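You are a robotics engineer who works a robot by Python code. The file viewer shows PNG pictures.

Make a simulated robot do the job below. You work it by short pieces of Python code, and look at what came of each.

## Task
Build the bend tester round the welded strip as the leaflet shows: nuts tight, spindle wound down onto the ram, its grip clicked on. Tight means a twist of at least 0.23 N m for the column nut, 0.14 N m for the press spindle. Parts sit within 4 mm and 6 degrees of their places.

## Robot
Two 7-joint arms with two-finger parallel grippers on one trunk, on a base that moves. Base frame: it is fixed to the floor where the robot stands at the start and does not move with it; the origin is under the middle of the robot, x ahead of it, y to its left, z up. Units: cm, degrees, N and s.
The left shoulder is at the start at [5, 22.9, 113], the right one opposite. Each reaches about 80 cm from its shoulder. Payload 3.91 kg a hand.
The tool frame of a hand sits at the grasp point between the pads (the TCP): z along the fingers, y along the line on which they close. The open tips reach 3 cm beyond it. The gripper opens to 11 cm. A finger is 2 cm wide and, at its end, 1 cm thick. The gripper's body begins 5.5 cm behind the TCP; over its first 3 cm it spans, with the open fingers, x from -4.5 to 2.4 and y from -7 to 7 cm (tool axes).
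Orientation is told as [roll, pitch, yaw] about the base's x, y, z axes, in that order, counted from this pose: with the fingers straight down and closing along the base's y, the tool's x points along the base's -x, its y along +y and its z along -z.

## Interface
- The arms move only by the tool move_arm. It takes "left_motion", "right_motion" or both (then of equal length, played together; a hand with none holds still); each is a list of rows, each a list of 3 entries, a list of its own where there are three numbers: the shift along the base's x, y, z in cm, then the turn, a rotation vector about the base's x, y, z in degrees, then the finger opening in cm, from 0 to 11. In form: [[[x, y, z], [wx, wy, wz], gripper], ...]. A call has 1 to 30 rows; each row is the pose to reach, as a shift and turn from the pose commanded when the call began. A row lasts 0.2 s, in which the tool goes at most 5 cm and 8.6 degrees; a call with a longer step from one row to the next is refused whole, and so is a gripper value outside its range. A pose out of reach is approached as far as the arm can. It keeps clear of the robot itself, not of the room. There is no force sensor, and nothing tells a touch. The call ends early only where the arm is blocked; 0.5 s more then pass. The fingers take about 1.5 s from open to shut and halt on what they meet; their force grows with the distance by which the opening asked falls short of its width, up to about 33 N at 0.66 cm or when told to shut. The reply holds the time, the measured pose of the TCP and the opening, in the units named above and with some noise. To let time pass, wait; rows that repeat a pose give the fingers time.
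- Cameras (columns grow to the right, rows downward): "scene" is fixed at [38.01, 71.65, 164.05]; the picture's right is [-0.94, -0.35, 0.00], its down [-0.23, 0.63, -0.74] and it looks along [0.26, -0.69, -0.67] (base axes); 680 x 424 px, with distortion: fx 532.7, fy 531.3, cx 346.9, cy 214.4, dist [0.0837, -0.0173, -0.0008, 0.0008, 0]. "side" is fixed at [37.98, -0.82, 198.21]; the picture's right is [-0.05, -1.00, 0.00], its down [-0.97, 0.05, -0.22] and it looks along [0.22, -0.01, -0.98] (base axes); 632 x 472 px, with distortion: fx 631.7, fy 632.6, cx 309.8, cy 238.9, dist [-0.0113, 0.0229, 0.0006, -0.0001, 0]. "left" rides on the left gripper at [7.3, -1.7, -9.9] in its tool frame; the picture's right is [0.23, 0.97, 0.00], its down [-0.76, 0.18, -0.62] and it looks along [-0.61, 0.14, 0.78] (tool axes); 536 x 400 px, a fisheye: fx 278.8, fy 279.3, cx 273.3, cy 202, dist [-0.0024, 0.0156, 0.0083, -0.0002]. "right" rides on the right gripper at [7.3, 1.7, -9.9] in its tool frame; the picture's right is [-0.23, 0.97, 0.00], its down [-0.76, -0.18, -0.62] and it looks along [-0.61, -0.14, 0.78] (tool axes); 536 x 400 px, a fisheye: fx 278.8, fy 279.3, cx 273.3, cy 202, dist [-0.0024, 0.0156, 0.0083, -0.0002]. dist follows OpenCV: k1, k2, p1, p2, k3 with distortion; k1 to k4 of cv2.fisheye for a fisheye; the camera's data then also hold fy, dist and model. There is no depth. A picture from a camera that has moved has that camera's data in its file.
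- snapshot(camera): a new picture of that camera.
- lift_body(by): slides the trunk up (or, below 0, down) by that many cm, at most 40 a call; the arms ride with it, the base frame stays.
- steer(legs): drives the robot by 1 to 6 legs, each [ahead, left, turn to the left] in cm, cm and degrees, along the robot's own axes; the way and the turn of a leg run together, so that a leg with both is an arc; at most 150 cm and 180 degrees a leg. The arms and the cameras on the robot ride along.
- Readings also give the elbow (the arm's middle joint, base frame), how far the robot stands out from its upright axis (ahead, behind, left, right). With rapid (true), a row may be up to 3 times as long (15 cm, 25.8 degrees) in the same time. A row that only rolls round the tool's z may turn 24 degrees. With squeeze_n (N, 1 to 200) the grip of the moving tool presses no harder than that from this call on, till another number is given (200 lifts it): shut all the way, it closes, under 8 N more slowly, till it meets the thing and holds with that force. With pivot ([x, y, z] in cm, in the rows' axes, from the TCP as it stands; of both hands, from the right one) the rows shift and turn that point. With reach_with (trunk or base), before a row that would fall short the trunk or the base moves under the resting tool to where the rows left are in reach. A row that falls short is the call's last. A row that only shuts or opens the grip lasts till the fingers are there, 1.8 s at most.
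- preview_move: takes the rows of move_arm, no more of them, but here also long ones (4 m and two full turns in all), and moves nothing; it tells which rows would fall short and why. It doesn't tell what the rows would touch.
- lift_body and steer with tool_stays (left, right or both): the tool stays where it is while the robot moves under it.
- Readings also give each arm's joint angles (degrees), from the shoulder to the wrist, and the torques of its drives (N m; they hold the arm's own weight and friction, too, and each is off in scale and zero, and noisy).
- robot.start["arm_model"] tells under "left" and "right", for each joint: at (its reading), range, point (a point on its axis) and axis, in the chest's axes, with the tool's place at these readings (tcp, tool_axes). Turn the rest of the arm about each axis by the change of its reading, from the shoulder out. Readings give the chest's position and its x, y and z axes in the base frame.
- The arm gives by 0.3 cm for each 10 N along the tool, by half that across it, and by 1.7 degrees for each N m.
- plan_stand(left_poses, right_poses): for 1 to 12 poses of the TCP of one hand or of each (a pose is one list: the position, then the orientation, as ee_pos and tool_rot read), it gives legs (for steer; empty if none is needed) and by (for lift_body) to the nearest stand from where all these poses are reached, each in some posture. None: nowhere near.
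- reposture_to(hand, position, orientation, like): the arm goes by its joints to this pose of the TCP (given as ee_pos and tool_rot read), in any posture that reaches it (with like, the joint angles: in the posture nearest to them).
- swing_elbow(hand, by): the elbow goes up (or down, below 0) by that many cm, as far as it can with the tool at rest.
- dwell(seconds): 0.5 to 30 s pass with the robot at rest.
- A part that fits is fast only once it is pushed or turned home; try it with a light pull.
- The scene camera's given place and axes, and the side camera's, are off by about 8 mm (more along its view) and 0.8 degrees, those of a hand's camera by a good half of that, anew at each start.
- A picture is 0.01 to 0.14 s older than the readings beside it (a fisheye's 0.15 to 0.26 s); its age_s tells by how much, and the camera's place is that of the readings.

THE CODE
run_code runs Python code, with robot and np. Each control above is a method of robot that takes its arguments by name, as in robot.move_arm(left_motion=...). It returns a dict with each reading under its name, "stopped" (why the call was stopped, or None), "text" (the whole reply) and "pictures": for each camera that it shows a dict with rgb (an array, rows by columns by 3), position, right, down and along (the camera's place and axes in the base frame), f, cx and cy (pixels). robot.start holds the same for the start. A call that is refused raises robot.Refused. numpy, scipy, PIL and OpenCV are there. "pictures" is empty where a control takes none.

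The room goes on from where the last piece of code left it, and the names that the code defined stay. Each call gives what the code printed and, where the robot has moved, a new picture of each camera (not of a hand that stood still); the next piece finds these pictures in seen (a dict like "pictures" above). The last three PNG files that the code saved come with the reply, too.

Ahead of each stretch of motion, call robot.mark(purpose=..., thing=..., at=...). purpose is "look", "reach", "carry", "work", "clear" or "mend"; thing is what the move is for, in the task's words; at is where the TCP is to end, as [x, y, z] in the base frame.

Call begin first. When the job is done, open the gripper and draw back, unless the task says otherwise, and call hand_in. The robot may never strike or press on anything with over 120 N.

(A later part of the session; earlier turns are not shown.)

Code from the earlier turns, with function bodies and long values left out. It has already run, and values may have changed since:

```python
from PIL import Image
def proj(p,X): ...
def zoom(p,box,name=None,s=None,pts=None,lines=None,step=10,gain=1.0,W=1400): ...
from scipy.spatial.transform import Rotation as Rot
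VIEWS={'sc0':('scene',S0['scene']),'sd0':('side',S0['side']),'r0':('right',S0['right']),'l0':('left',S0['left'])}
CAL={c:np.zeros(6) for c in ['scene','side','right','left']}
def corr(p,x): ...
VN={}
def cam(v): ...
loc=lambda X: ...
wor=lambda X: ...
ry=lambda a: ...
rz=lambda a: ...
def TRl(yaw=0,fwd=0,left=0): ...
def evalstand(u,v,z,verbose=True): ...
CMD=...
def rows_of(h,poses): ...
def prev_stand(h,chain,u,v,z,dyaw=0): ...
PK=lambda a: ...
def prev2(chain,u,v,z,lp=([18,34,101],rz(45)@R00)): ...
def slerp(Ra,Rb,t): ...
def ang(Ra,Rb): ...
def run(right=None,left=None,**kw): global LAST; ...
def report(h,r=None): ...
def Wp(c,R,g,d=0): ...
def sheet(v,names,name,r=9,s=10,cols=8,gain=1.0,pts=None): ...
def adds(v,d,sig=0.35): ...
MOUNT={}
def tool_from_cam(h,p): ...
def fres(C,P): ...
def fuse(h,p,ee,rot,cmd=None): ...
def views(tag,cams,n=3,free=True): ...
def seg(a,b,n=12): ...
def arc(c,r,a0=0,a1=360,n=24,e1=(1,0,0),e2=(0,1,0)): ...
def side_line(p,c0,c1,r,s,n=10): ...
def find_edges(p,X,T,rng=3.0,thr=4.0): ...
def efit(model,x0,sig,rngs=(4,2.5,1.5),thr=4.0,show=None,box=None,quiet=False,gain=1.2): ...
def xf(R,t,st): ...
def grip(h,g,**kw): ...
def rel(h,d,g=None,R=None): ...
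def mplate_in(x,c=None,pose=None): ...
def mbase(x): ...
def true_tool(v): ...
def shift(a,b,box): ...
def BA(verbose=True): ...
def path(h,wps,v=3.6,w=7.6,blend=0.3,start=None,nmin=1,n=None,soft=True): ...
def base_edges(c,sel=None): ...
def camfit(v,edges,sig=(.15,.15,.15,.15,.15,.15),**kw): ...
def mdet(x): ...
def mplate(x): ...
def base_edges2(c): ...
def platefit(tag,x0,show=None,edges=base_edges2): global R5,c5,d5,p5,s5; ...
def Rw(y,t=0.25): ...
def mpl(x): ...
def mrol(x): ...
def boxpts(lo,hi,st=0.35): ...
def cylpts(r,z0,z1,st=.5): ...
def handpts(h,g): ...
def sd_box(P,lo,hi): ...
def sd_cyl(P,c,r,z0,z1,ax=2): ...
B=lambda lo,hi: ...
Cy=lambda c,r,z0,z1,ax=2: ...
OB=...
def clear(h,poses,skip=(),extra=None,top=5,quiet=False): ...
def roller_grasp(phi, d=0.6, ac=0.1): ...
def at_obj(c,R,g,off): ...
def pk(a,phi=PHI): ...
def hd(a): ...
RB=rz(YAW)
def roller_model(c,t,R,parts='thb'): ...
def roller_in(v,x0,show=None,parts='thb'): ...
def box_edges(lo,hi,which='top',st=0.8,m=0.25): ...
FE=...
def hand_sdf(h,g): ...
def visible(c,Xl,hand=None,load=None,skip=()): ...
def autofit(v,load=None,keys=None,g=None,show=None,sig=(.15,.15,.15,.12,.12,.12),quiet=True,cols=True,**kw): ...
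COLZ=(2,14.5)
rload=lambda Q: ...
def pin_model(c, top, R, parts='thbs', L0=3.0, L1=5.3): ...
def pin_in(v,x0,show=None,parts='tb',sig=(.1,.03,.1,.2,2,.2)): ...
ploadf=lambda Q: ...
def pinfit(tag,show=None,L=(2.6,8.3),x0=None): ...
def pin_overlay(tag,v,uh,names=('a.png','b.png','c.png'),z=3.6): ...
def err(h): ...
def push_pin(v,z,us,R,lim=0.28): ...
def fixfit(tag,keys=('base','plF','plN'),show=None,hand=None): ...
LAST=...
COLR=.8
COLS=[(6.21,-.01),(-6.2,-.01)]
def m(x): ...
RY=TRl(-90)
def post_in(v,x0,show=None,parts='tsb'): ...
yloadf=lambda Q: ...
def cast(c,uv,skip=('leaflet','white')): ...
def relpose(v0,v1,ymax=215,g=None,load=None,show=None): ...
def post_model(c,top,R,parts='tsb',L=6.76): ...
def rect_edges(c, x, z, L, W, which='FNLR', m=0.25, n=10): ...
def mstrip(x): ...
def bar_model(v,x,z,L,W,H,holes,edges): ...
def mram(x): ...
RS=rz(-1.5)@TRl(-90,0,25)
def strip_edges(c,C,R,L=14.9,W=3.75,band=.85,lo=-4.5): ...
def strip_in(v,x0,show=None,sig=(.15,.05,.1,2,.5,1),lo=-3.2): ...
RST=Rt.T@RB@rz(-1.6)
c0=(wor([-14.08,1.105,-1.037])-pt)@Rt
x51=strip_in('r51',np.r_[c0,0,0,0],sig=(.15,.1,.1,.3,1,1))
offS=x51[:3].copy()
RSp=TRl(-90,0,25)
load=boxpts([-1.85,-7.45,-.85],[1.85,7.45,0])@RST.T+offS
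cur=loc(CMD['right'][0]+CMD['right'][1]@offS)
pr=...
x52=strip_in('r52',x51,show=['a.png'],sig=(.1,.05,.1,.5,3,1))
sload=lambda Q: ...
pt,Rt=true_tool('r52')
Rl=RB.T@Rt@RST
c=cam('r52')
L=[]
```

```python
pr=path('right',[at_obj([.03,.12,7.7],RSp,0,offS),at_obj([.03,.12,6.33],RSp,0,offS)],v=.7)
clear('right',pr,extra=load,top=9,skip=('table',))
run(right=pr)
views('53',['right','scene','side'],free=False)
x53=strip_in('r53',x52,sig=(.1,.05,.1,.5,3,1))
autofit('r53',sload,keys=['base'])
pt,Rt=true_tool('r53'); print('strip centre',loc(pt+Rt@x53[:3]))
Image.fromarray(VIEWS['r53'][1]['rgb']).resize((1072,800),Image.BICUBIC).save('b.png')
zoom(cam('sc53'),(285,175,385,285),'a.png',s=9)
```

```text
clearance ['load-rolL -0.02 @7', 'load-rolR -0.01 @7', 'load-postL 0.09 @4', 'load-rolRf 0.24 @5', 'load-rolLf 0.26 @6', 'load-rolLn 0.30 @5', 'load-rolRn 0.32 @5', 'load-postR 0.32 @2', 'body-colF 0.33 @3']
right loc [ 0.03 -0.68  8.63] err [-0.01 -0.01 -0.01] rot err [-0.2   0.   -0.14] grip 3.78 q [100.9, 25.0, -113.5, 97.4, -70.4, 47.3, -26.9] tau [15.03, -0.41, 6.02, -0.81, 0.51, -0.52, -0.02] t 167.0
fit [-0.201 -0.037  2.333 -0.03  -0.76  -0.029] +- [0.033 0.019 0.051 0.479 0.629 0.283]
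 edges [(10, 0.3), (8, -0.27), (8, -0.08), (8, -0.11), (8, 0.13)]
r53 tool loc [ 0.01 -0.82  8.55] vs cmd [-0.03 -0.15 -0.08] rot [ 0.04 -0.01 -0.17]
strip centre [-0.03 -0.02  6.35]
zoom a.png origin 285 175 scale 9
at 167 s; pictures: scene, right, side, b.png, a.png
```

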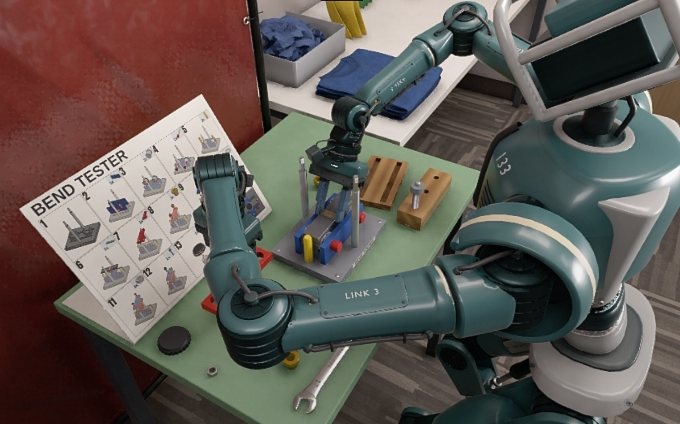

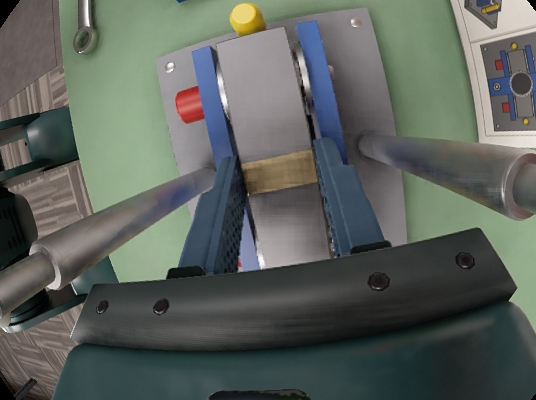

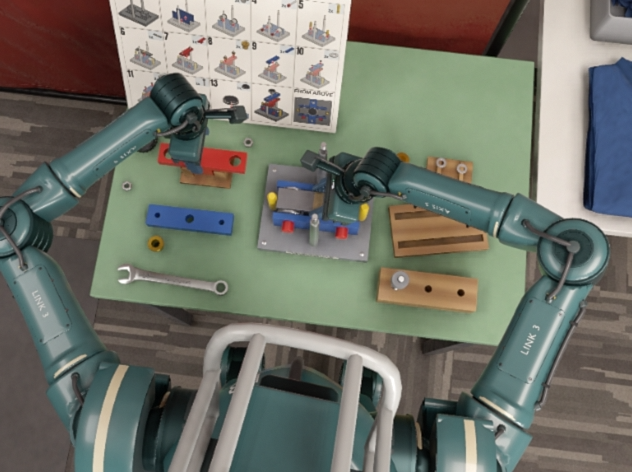

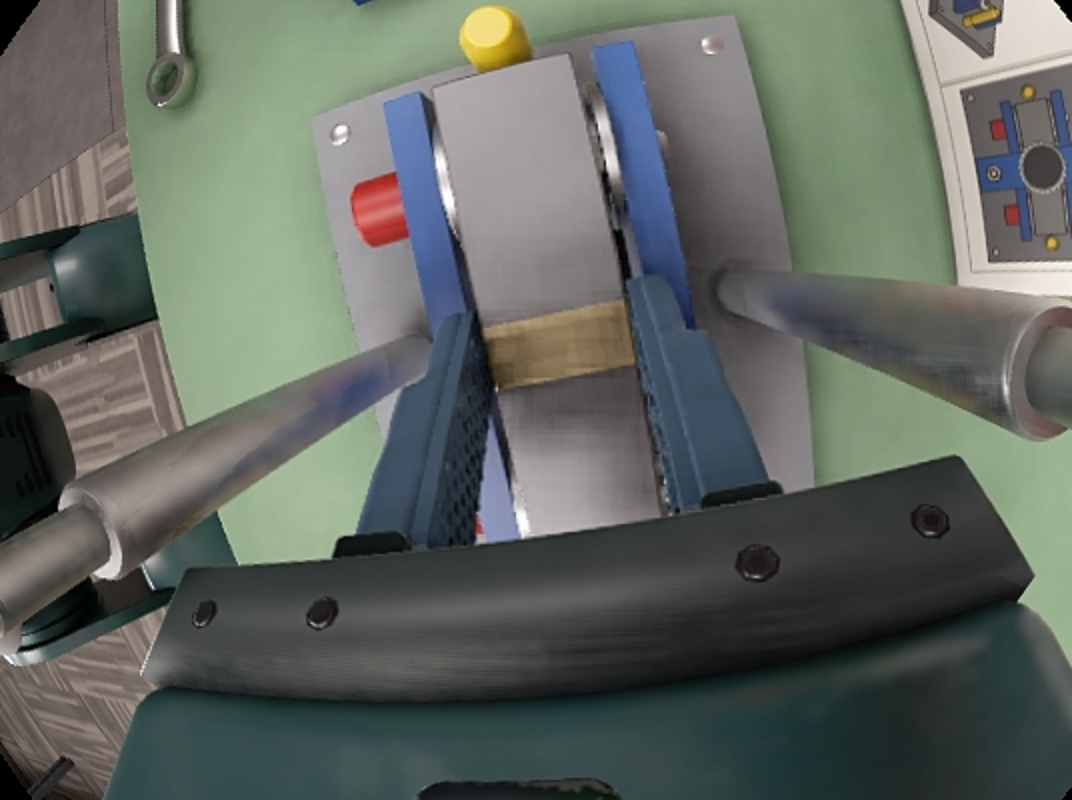

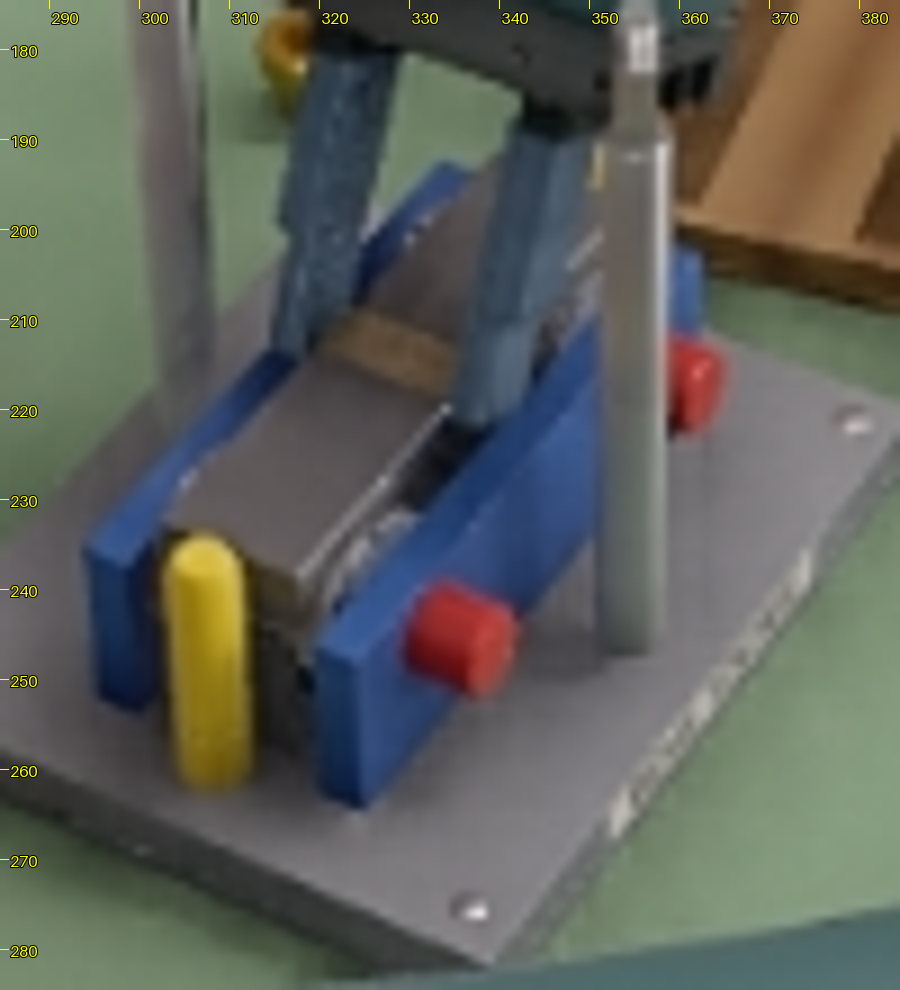

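```python
def mram(x):
    z,L,W,r=x[3:7]; H=1.5
    M=bar_model('l50',x,z,L,W,H,[(6.2,r),(-6.2,r)],[('F',-7.8,7.8,0),('N',-7.8,7.8,0),('L',0),('R',0)])
    M+=bar_model('l47',x,z,L,W,H,[(6.2,r),(-6.2,r)],[('F',-6,7.5,0),('N',-6,7.5,0),('L',0)])
    M+=bar_model('l48',x,z,L,W,H,[(-6.2,r)],[('F',-7.8,-1,0),('N',-7.8,-1,0),('R',0)])
    return M
xr=efit(mram,[6.45,22.55,0,5.2,16.4,3.8,1.12],[.3,.3,1,.2,.2,.1,.05],rngs=(3,2,1.5))
x50=efit(lambda x:bar_model('l50',x,x[3],x[4],x[5],1.5,[(6.2,x[6]),(-6.2,x[6])],[('F',-7.8,7.8,0),('N',-7.8,7.8,0),('L',0),('R',0)]),xr,[.3,.3,1,.2,.2,.1,.05],rngs=(3,2,1.5),show=['a.png'])
print('tool',loc(true_tool('l50')[0]))
zoom(cam('sc42'),(195,240,285,330),'b.png',s=12,gain=1.2)
ims=[zoom(cam('r42b'),(410,145,460,200),s=10,gain=1.3),zoom(cam('l47'),(476,200,526,255),s=10,gain=1.3),zoom(cam('sc50'),(307,168,332,195.5),s=20,gain=1.3)]
W=Image.new('RGB',(1500,560)); [W.paste(im,(500*i,0)) for i,im in enumerate(ims)]; W.save('c.png')
```

```text
fit [ 6.46  22.598  0.139  5.319 16.346  3.755  1.112] +- [0.005 0.006 0.045 0.008 0.018 0.012 0.004]
 edges [(16, 0.31), (16, -0.0), (10, -0.59), (10, -0.26), (6, -0.29), (6, 0.04), (15, 0.06), (13, -0.08), (10, 0.17), (10, 0.62), (6, 0.27), (12, -0.11), (9, 0.67), (9, 0.18), (0, None)]
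fit [ 6.474 22.63   0.16   5.241 16.406  3.795  1.109] +- [0.006 0.012 0.063 0.022 0.029 0.014 0.007]
 edges [(16, 0.06), (16, -0.09), (10, -0.09), (10, -0.11), (6, -0.14), (6, -0.05)]
zoom None origin 207 0 scale 3
tool [ 6.48 22.56 10.8 ]
zoom b.png origin 195 240 scale 12
zoom None origin 410 145 scale 10
zoom None origin 476 200 scale 10
zoom None origin 307 168 scale 20
at 167 s; pictures: a.png, b.png, c.png
```

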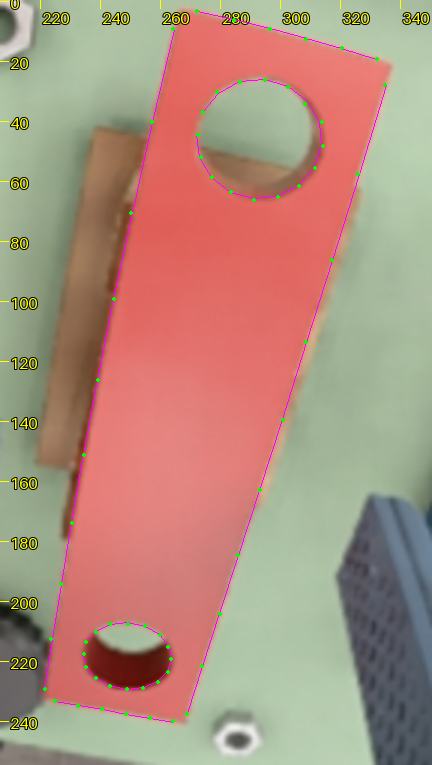

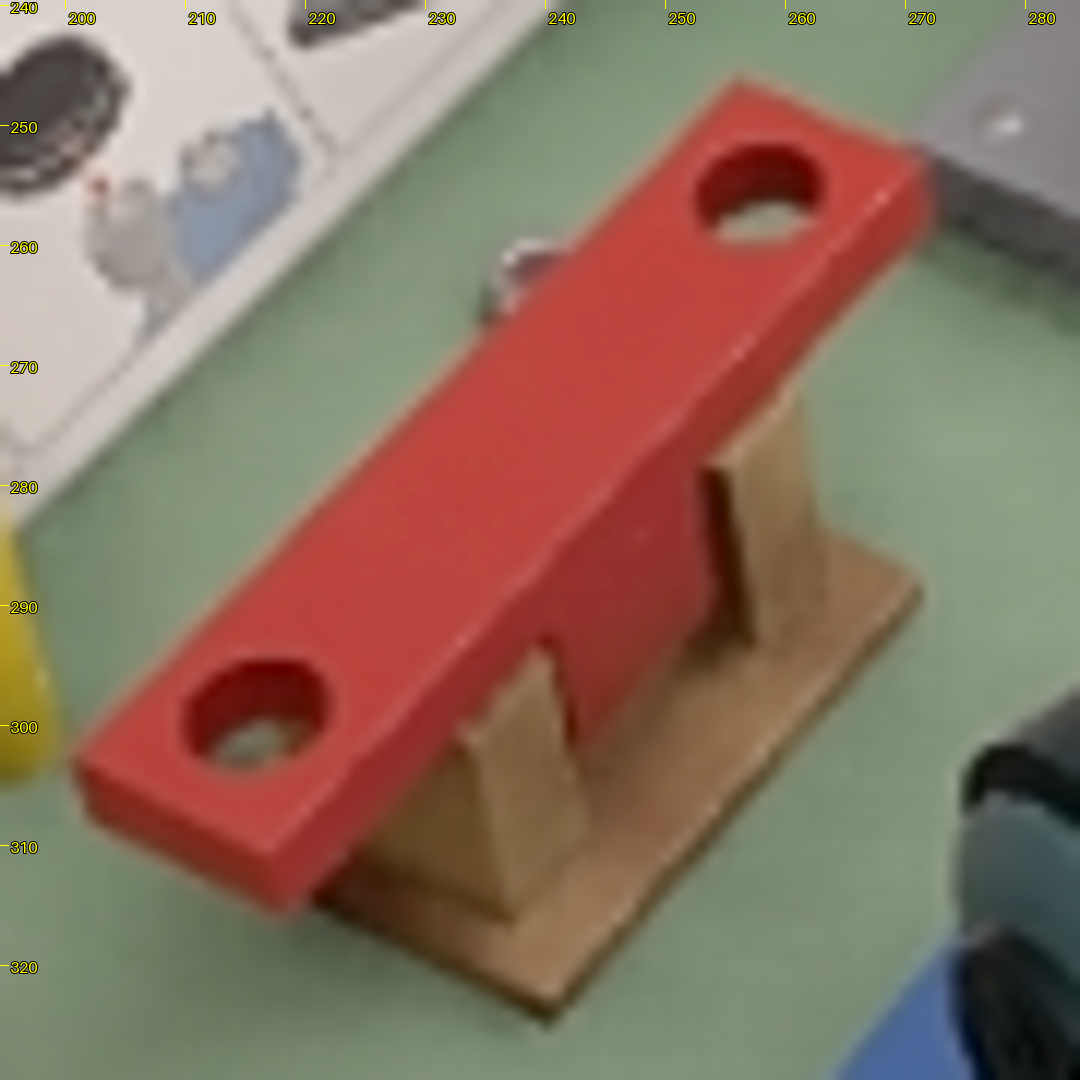

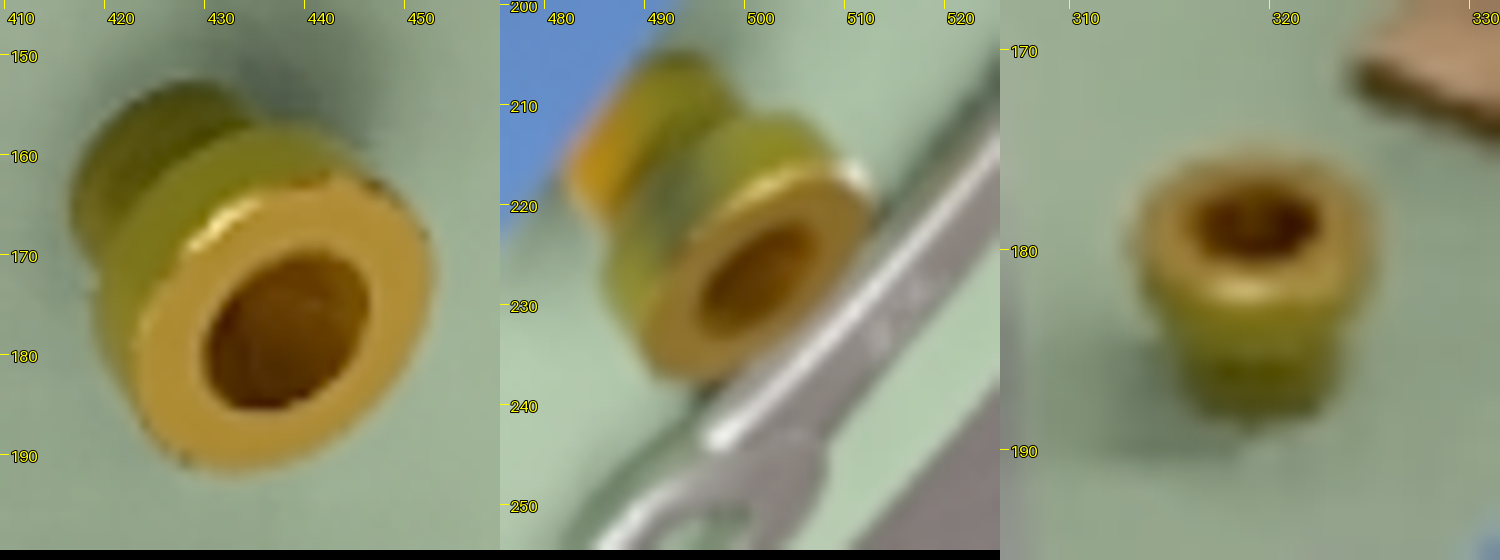

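```python
OB['strip']=B([-1.85,-7.45,5.5],[1.85,7.45,6.35])
OB['studF']=Cy([6.21,0],.5,15,19.0); OB['studN']=Cy([-6.2,0],.5,15,19.0); OB['colF']=Cy([6.21,0],.8,0,15.6); OB['colN']=Cy([-6.2,0],.8,0,15.6)
robot.mark(purpose='clear',thing='welded strip',at=list(wor([0,-4,14])))
grip('right',4.9)
c0=loc(CMD['right'][0])
pr=path('right',[Wp(c0+[0,-2.8,5],RSp,4.9),Wp([1.5,-11,14],TRl(-90,0,12),5.2),Wp([11.5,-14.8,11],RY,5.2),Wp([12.3,-15.05,6.5],RY,5.2)],blend=.45,v=3.0)
clear('right',pr,top=7)
LR=TRl(90.1)
pl=path('left',[Wp([6.36,22.69,6.15],LR,5.6)],n=len(pr))
clear('left',pl)
print(robot.preview_move(right_motion=rows_of('right',pr))['text'])
robot.mark(purpose='reach',thing='red ram',at=list(wor([6.47,22.62,6.1])))
run(right=pr,left=pl)
views('54',['right','left','side','scene'])
for k in('l54','r54'): Image.fromarray(VIEWS[k][1]['rgb']).resize((1072,800),Image.BICUBIC).save(k+'.png')
```

```text
right loc [ 0.06 -0.81  8.53] err [ 0.02 -0.13 -0.11] rot err [-0.2   0.   -0.14] grip 4.89 q [100.9, 24.8, -113.5, 97.4, -70.5, 47.3, -26.7] tau [13.36, 0.25, 4.8, -0.5, 0.36, -0.33, -0.14] t 167.6
clearance ['finger-strip 0.58 @0', 'body-colF 0.78 @0', 'body-colN 0.80 @0', 'body-studF 1.08 @0', 'body-studN 1.10 @0', 'finger-colF 1.44 @0', 'finger-colN 1.50 @0']
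clearance ['finger-ram 0.66 @13', 'finger-table 5.07 @13', 'finger-cross 5.90 @13', 'body-ram 6.75 @13', 'finger-leaflet 8.26 @13']
every row is in reach
right loc [ 12.27 -15.15   6.41] err [-0.03 -0.1  -0.09] rot err [-0.   -0.3  -0.14] grip 5.24 q [98.4, 20.1, -118.1, 65.3, -71.6, 70.7, -49.6] tau [16.36, 0.03, 3.51, -1.27, 0.03, -0.11, -0.02] t 170.7
left loc [ 6.42 22.62  6.07] err [ 0.06 -0.07 -0.08] rot err [-0.1  -0.4  -0.04] grip 5.61 q [81.4, 42.2, -88.0, 86.3, -96.3, 85.5, -45.8] tau [12.61, -0.14, 6.03, 0.84, 0.13, -0.11, -0.02] t 170.7
at 171 s; pictures: scene, right, left, side, l54.png, r54.png
```

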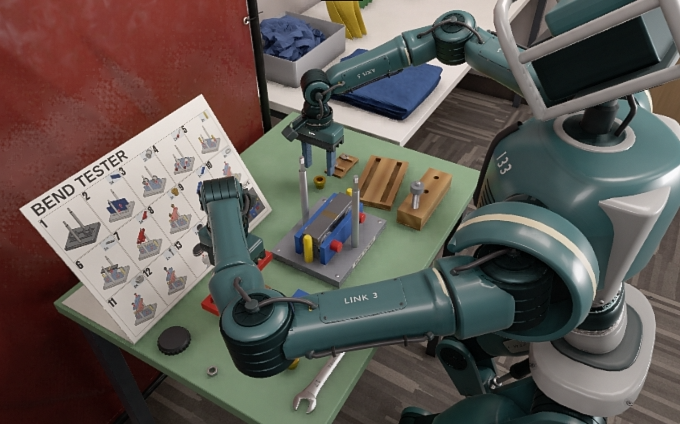

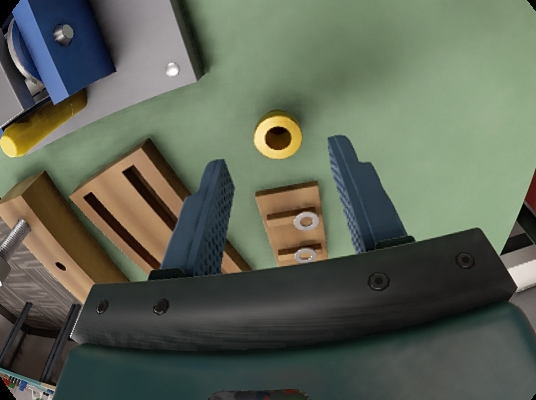

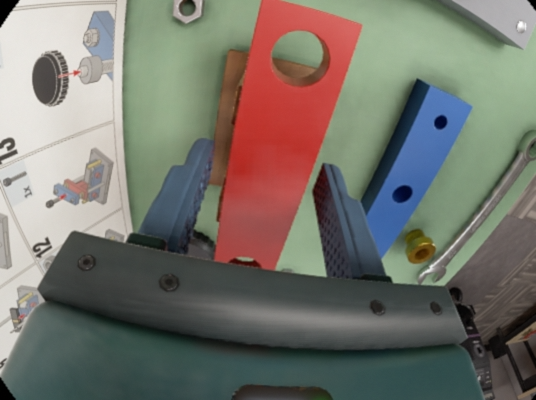

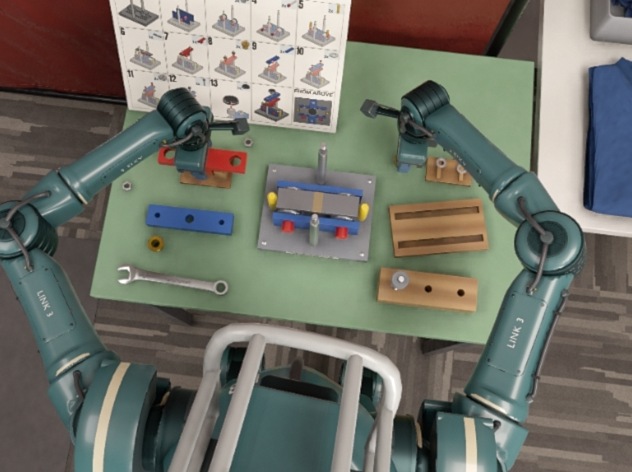

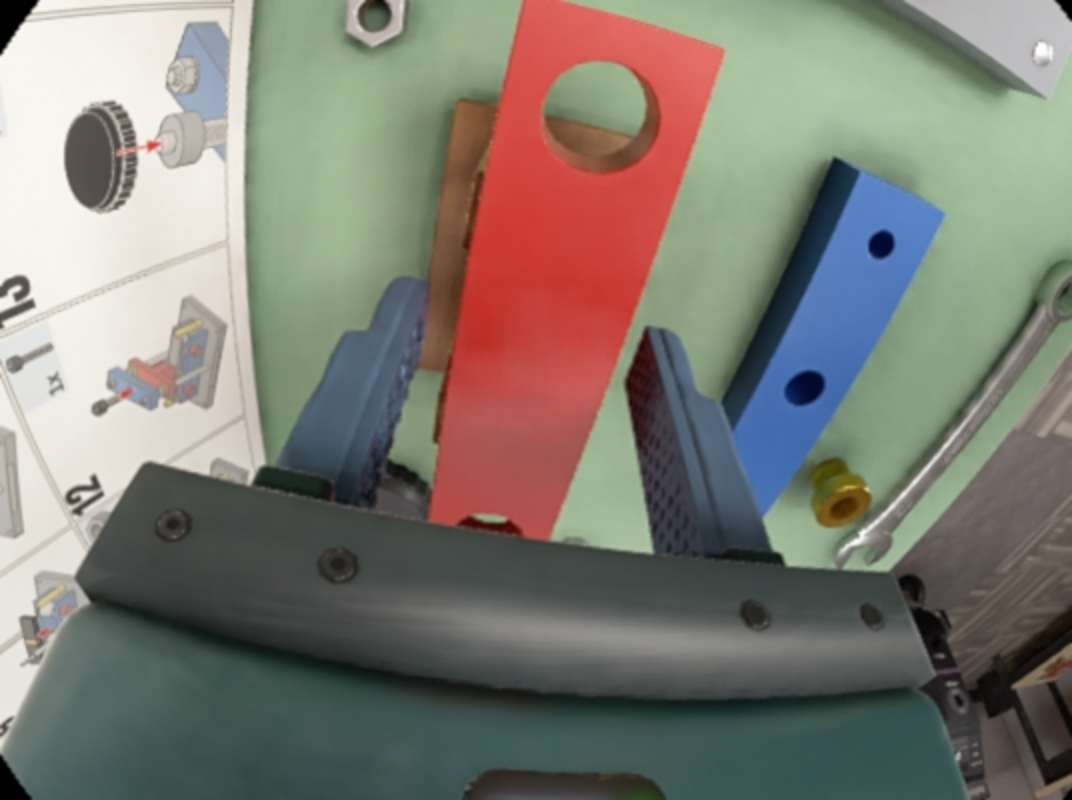

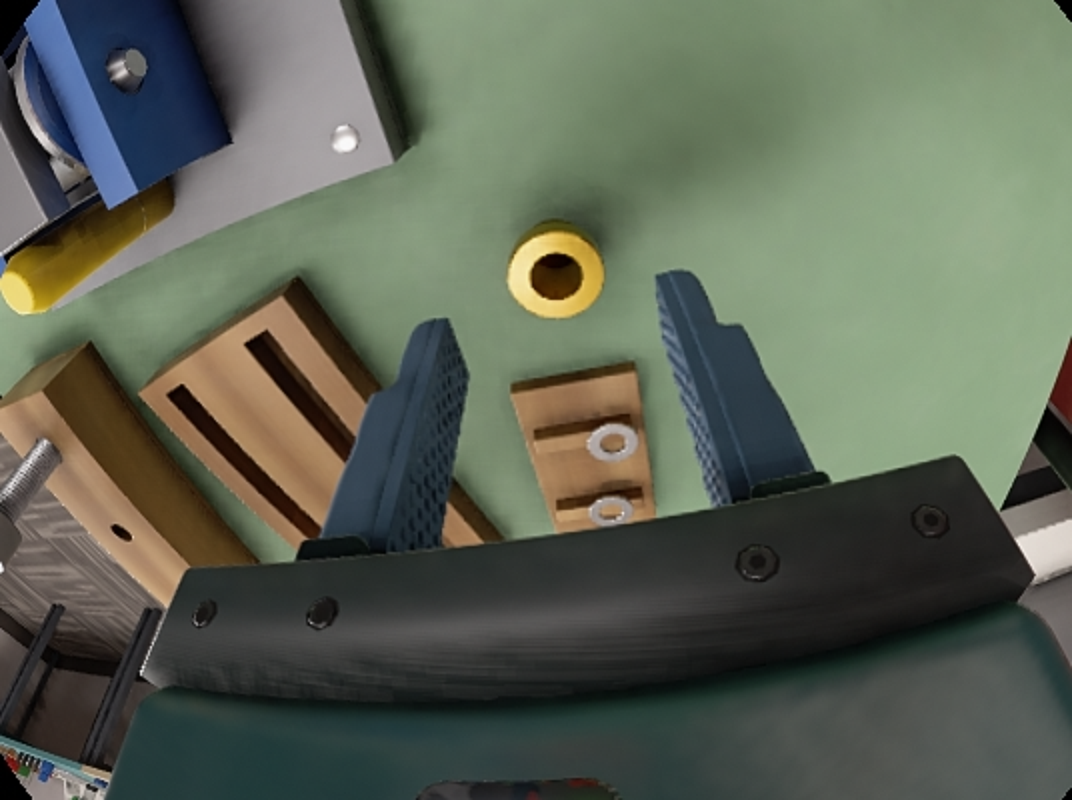

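```python
grip('left',0)
views('55',['left'])
def bar_in(v,x0,R0,L,W,rh,show=None,sig=(.15,.1,.15,.5,1,1),lo=-4.5,holes=(-6.2,),ends='R',rngs=(4,2.5,1.2),quiet=False):
    # bar frame: long axis y, z up; R0: bar axes in tool axes
    h=VIEWS[v][0]; c=dict(corr(MOUNT[h],CAL[h]),rgb=VIEWS[v][1]['rgb'])
    def m(x):
        R=Rot.from_rotvec(np.radians(x[3:6])).as_matrix()@R0; C=x[:3]; P=lambda a,b:C+R@np.array([a,b,0])
        M=[(c,)+seg(P(s*W/2,-7.6),P(s*W/2,-1.6),10) for s in(-1,1)]+[(c,)+seg(P(s*W/2,2.2),P(s*W/2,4.5),4) for s in(-1,1)]+[(c,)+seg(P(-W/2+.8,-L/2),P(W/2-.3,-L/2),8)]
        for b,r in rh: M.append((c,)+arc(P(0,b),r,0,360,20,R[:,0],R[:,1]))
        return M
    return efit(m,x0,sig,show=show,rngs=rngs,quiet=quiet)
pt,Rt=true_tool('l55'); RBAR=np.round(Rt.T@RB); print(RBAR, (wor([6.47,22.62,5.24])-pt)@Rt)
x55=bar_in('l55',[0,0,.85,0,0,0],RBAR,16.4,3.8,[(-6.2,1.11)],show=['a.png'],sig=(.15,.1,.15,.4,.4,1))
def bush_model(c,top,R,x=None,parts='fbo'):
    r1,r2,r3,H,hf=x if x is not None else (1.47,.82,1.08,2.2,.8)
    ax=R[:,2]; e1=R[:,0]; e2=R[:,1]; w=top-c['position']; d=np.degrees(np.arctan2(w@e2,w@e1)); M=[]
    if 'f' in parts: M+=[(c,)+arc(top,r1,d-80,d+80,12,e1,e2)]
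    if 'F' in parts: M+=[(c,)+arc(top,r1,d+100,d+260,12,e1,e2)]
    if 'b' in parts: M+=[(c,)+arc(top,r2,0,360,16,e1,e2)]
    if 'u' in parts: M+=[(c,)+arc(top-hf*ax,r1,d+180-50,d+180+50,8,e1,e2)]
    if 'o' in parts: M+=[(c,)+arc(top-H*ax,r3,d+180-45,d+180+45,8,e1,e2)]
    return M
xb=efit(lambda x:sum([bush_model(cam(v),wor(x[:3]),RB,x[3:],p) for v,p in(('r54','fFbo'),('r42b','fFbuo'),('r44','fFbuo'))],[]),[12.27,-15.14,.4,1.47,.82,1.08,2.25,.8],[.2,.2,.2,.1,.1,.1,.1,.3],show=['b.png','c.png'],rngs=(3,2,1.2))
```

```text
left loc [ 6.46 22.67  6.07] err [ 0.1  -0.02 -0.08] rot err [-0.1  -0.3  -0.04] grip 3.77 q [81.4, 42.1, -88.0, 86.1, -96.3, 85.6, -46.0] tau [12.6, -0.03, 6.18, 0.75, 0.11, -0.16, -0.03] t 171.8
[[ 0. -1.  0.]
 [-1. -0. -0.]
 [ 0. -0. -1.]] [0.03 0.01 0.93]
fit [ 0.003 -0.014  0.903  0.287  0.104 -0.059] +- [0.005 0.007 0.029 0.527 0.263 0.069]
 edges [(10, -0.21), (10, 0.02), (4, -0.05), (4, 0.11), (5, -0.15), (19, -0.26)]
zoom None origin 201 0 scale 3
fit [ 12.308 -15.149   0.396   1.471   0.811   1.07    2.335   0.887] +- [0.006 0.01  0.015 0.006 0.006 0.021 0.038 0.022]
 edges [(12, 0.02), (12, 0.35), (16, 0.04), (8, 0.03), (12, 0.04), (12, -0.59), (16, -0.03), (7, 0.1), (8, 0.02), (12, 0.23), (12, -0.5), (16, -0.08), (8, -0.22), (8, -0.03)]
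zoom None origin 239 94 scale 11
zoom None origin 401 138 scale 13
at 172 s; pictures: scene, left, side, a.png, b.png, c.png
```

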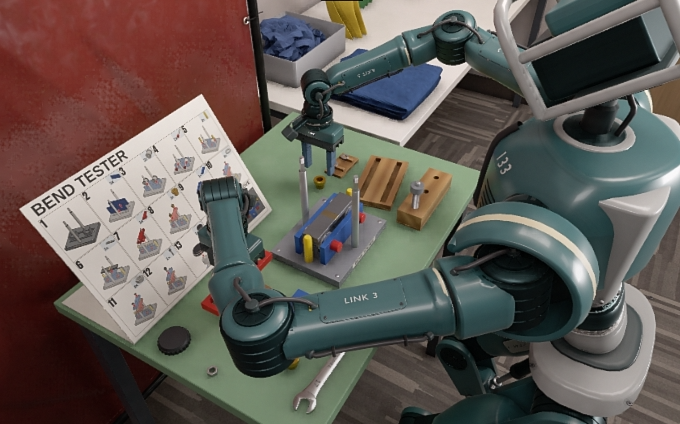

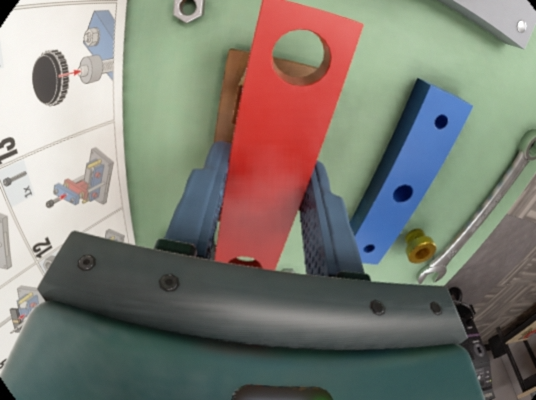

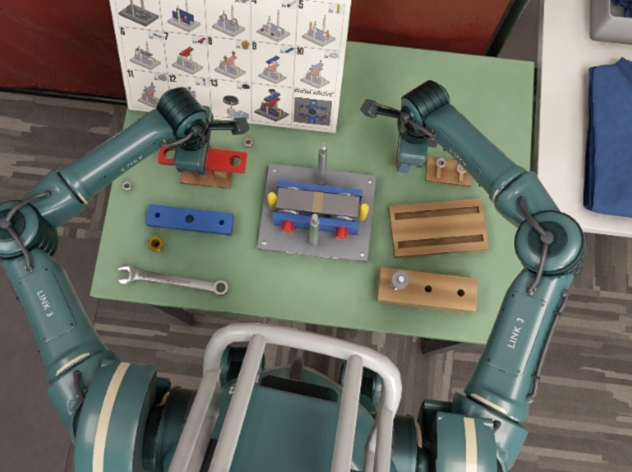

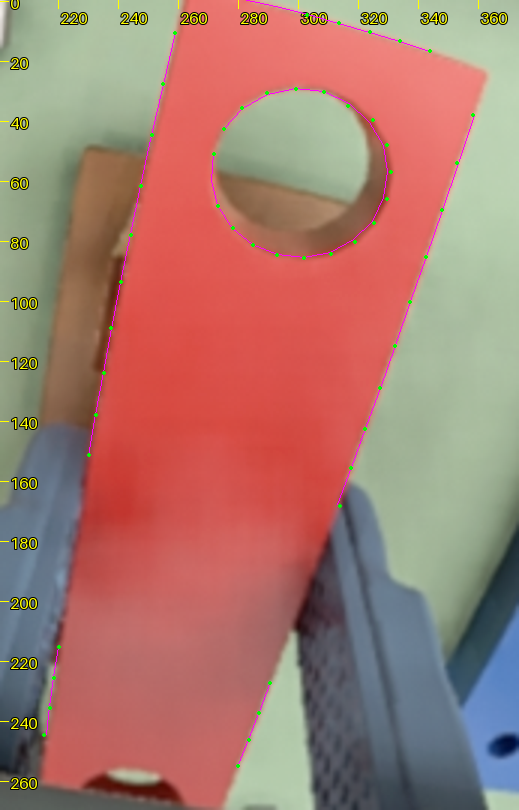

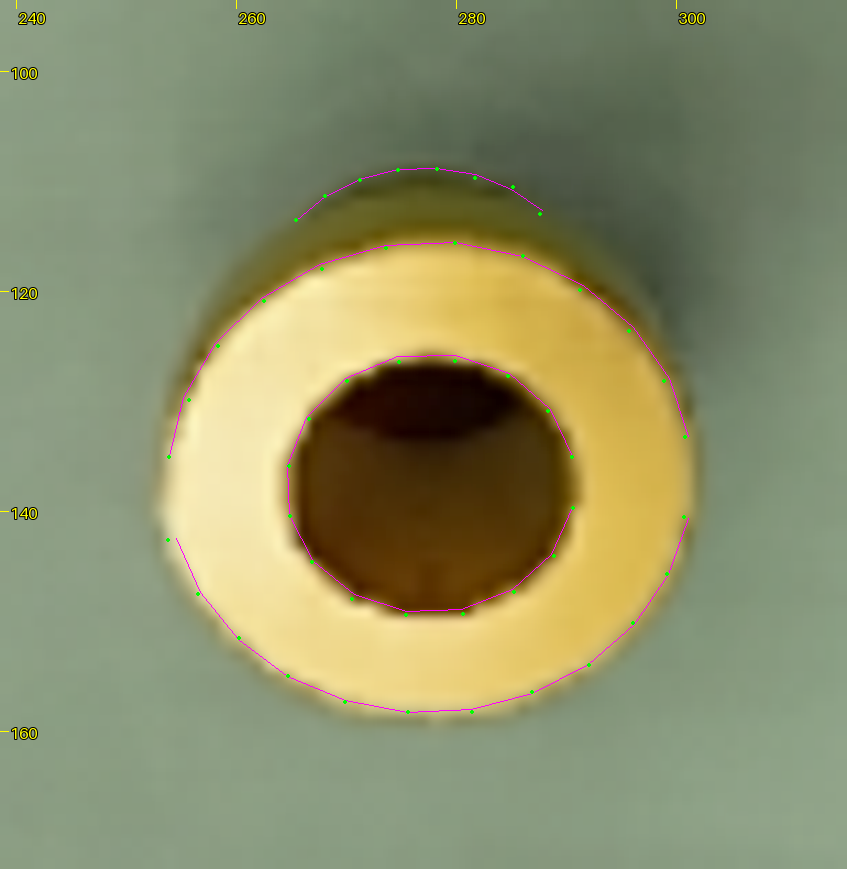

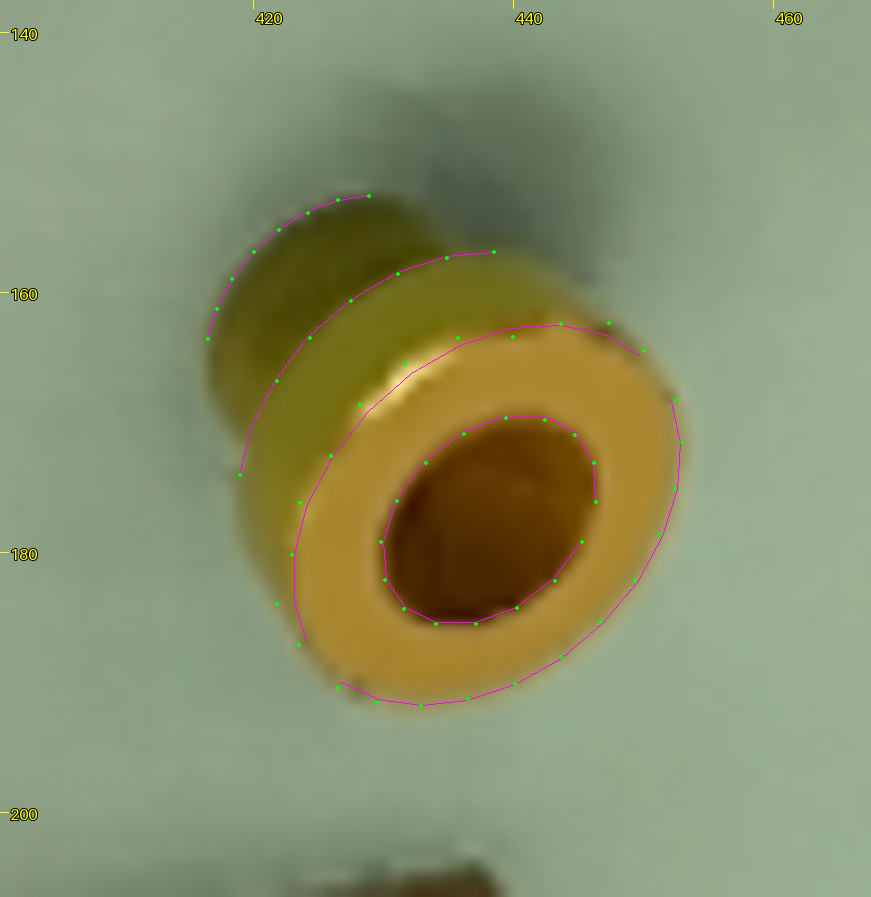

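```python
OB['stand']=B([3.5,18,-1.85],[9.5,27.2,3.8]); OB.pop('ram',None)
offR=np.array([0,-.01,.9]); L0=TRl(0)
rload=np.r_[boxpts([-8.2,-1.9,.9],[8.2,1.9,2.3]),boxpts([-2.2,-1.9,2.3],[2.2,1.9,6.6])]
pl=path('left',[Wp([6.36,22.69,15.5],LR,0),Wp([2.5,13,23.2],TRl(30),0),Wp([0,3,23.2],L0,0),Wp([-.08,.06,22.3],L0,0)],blend=.45,v=3.0)
clear('left',pl,extra=rload,top=8,skip=()); clear('left',pl[4:],extra=rload,top=8)
print(len(pl),robot.preview_move(left_motion=rows_of('left',pl))['text'])
pr=path('right',[Wp([12.33,-15.05,2.55],RY,4.4)],v=1.2)
robot.mark(purpose='carry',thing='red ram',at=list(wor([0,0,12.6])))
run(left=pl,right=pr)
views('56',['right','left','side','scene'])
for k in('l56','r56'): Image.fromarray(VIEWS[k][1]['rgb']).resize((1072,800),Image.BICUBIC).save(k+'.png')
```

```text
clearance ['load-stand -2.49 @0', 'finger-stand 0.51 @0', 'load-studF 1.00 @19', 'load-studN 1.00 @19', 'load-table 2.39 @0', 'load-colN 3.12 @19', 'load-colF 3.29 @16', 'finger-studN 4.67 @19']
clearance ['load-studF 1.00 @15', 'load-studN 1.00 @15', 'load-colN 3.12 @15', 'load-colF 3.29 @12', 'finger-studN 4.67 @15', 'finger-studF 4.84 @15', 'finger-colN 5.79 @15', 'finger-colF 5.92 @15']
20 every row is in reach
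right loc [ 12.32 -15.19   2.51] err [-0.01 -0.14 -0.04] rot err [-0.1   0.   -0.14] grip 4.42 q [95.2, 18.3, -121.3, 62.7, -70.7, 66.5, -50.7] tau [16.92, 0.07, 3.18, -1.19, 0.06, -0.05, -0.03] t 176.6
left loc [-0.08 -0.21 22.33] err [-0.   -0.27  0.03] rot err [-0.4   0.1   0.26] grip 3.77 q [98.3, 13.3, -82.5, 85.9, -82.3, 99.6, -106.0] tau [17.46, 0.71, 9.32, -0.76, 0.13, -0.1, 0.01] t 176.6
at 177 s; pictures: scene, right, left, side, l56.png, r56.png
```

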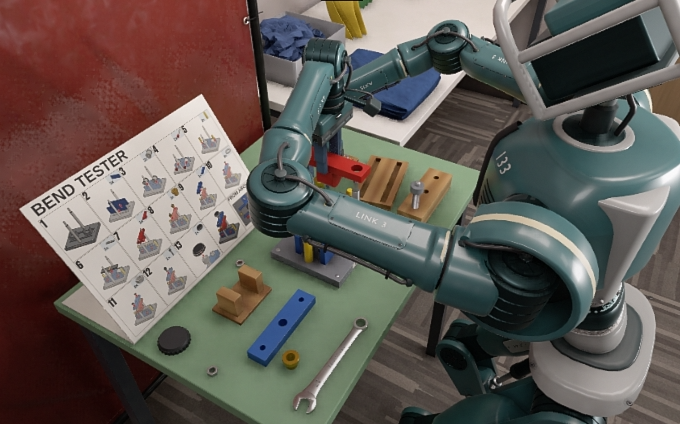

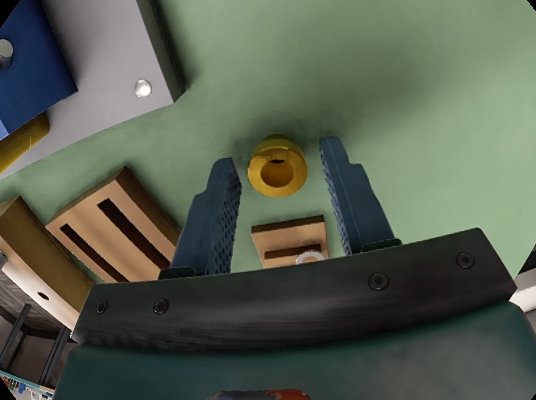

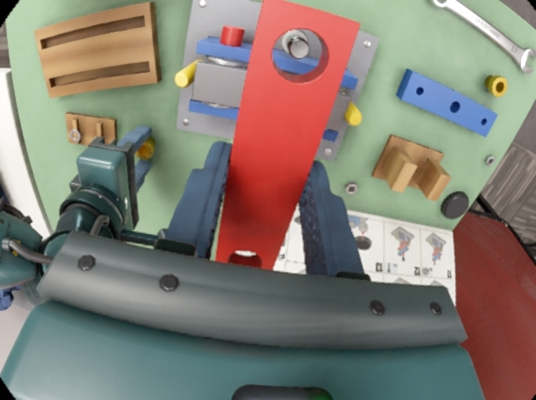

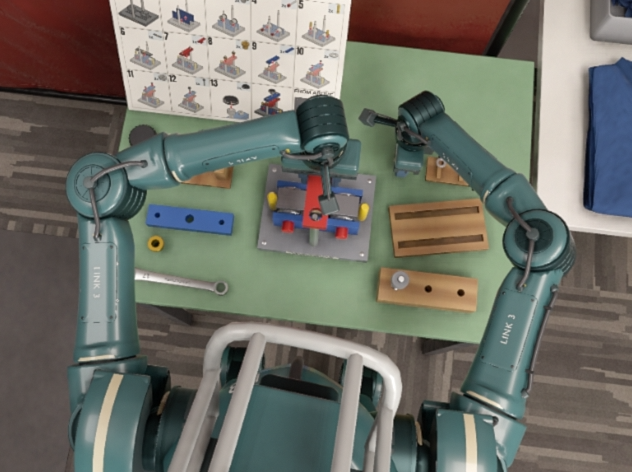

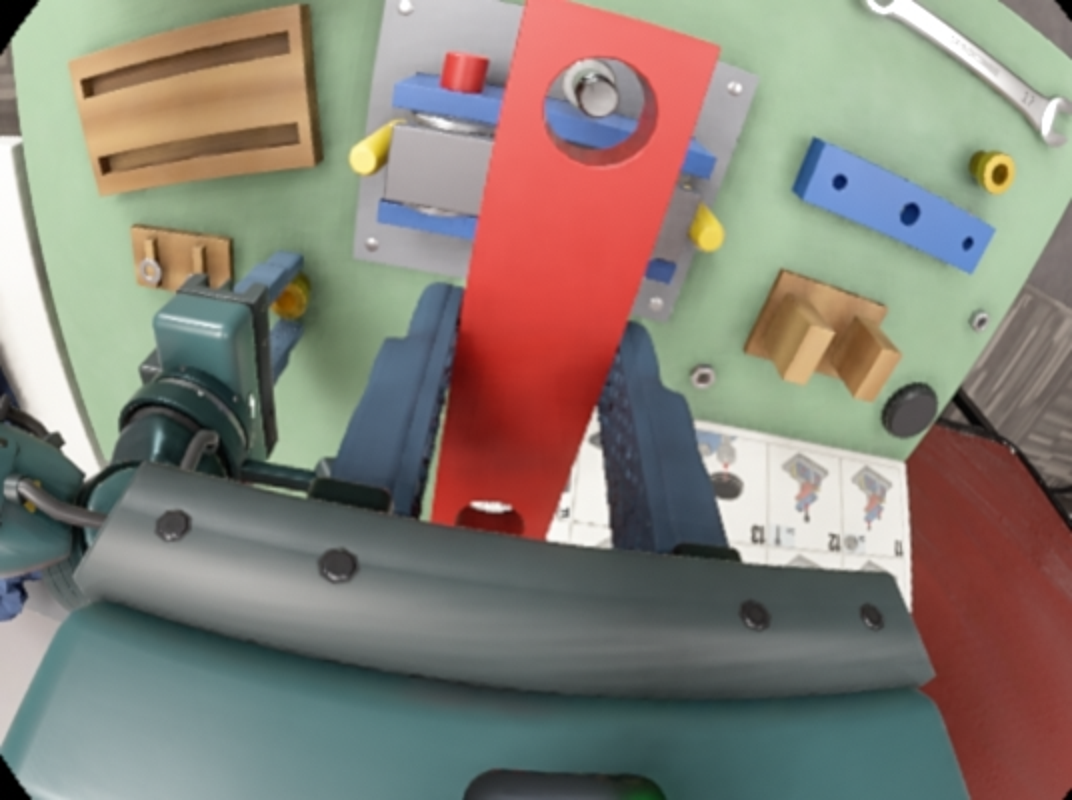

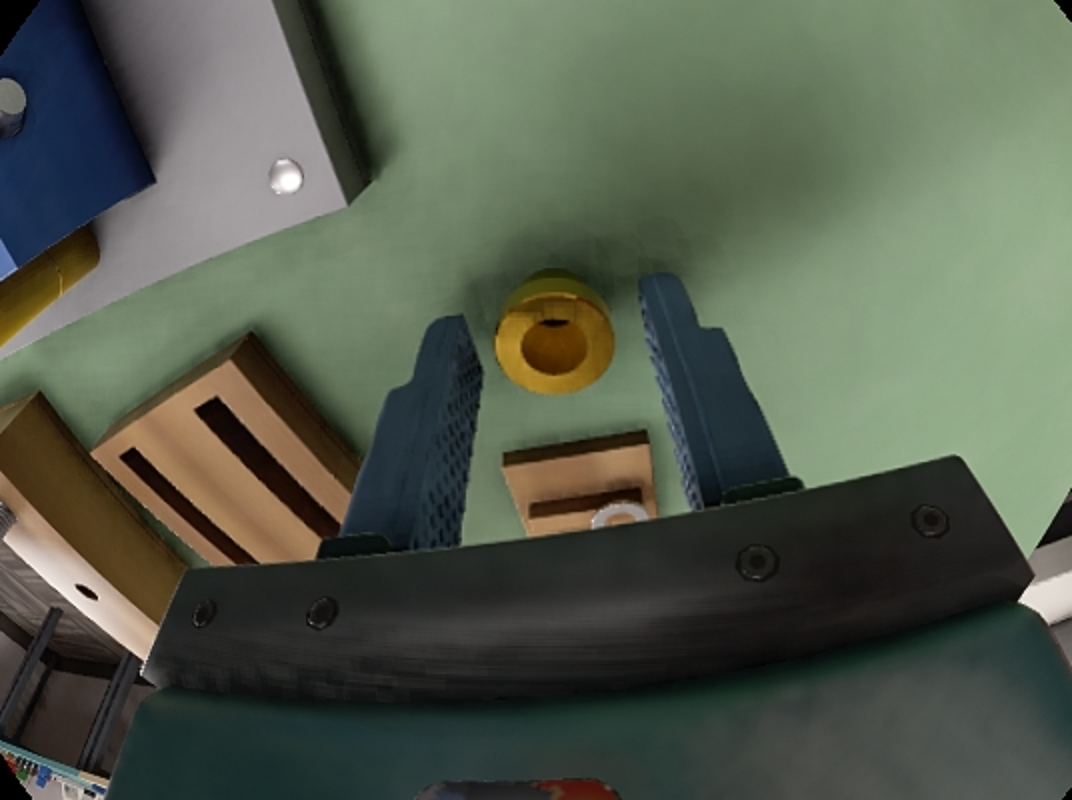

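```python
OB.pop('stand',None); OB['stand']=B([3.5,18,-1.85],[9.5,27.2,3.8])
x56=bar_in('l56',x55,RBAR,16.4,3.8,[(-6.2,1.11)],sig=(.15,.1,.15,1,2,1))
rloadf=lambda Q:sd_box(Q,[-8.25,-1.95,.85],[8.25,1.95,2.35])
def fixfit(v,load,extra=None,keys=('base',),cols=True,sig=(.2,.2,.2,.25,.25,.25),show=None,g=None,**kw):
    h=VIEWS[v][0]; VN.pop(v,None); c=cam(v); pt,Rt=true_tool(v); g=LAST[h+'_grip_width'] if g is None else g
    S=[]; E=[e for k in keys for e in FE[k]]
    if cols:
        for u in COLS:
            for s in(-1,1):
                X,T=side_line(c,wor([u[0],u[1],COLZ[0]]),wor([u[0],u[1],COLZ[1]]),COLR,s,12); E.append((loc(X),T@RB,'col'))
    for e in E:
        ok=visible(c,e[0],(pt,Rt,h,g),load,skip=('colF','colN') if len(e)>2 else ())
        if ok.sum()>=2: S.append((wor(e[0][ok]),e[1][ok]@RB.T))
    for e in (extra or []): S.append((wor(e[0]),e[1]@RB.T))
    return camfit(v,lambda c:[(c,)+s for s in S],sig=sig,show=show,**kw)
pt,Rt=fixfit('l56',rloadf,cols=False,extra=[arc([-6.2,0,19.0],.39,0,360,14)],show=['a.png'])
def ram_pose(pt,Rt,x):
    R=Rt@Rot.from_rotvec(np.radians(x[3:6])).as_matrix()@RBAR; C=pt+Rt@x[:3]
    print('centre',loc(C),'holes',loc(C+6.2*R[:,1]),loc(C-6.2*R[:,1]),'tilt axis z',R[:,2]@RB)
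ram_pose(pt,Rt,x56)
c=cam('l56'); zoom(c,(265,15,335,90),'b.png',s=12,lines=[proj(c,wor(arc([-6.2,0,z],r)[0])) for z,r in((19,.39),(15.6,.8))])
c=cam('sc56'); zoom(c,(300,140,380,200),'c.png',s=12)
```

```text
fit [ 0.005  0.003  1.385  1.329  0.713 -0.144] +- [0.005 0.007 0.046 1.144 0.372 0.071]
 edges [(10, -0.01), (10, -0.06), (4, -0.17), (4, 0.0), (6, 0.02), (20, -0.07)]
fit [-0.016  0.024  0.243 -0.033 -0.047  0.002] +- [0.016 0.025 0.025 0.052 0.046 0.072]
 edges [(17, -0.0), (18, -0.0), (2, 0.12), (11, -0.05), (13, -0.28)]
zoom None origin 161 0 scale 4
l56 tool loc [ 0.11 -0.04 22.13] vs cmd [ 0.19 -0.1  -0.17] rot [-0.39  0.09  0.23]
centre [ 0.1  -0.05 20.75] holes [ 6.3  -0.01 20.66] [-6.1  -0.09 20.83] tilt axis z [0.01 0.03 1.  ]
zoom b.png origin 265 15 scale 12
zoom c.png origin 300 140 scale 12
at 177 s; pictures: a.png, b.png, c.png
```

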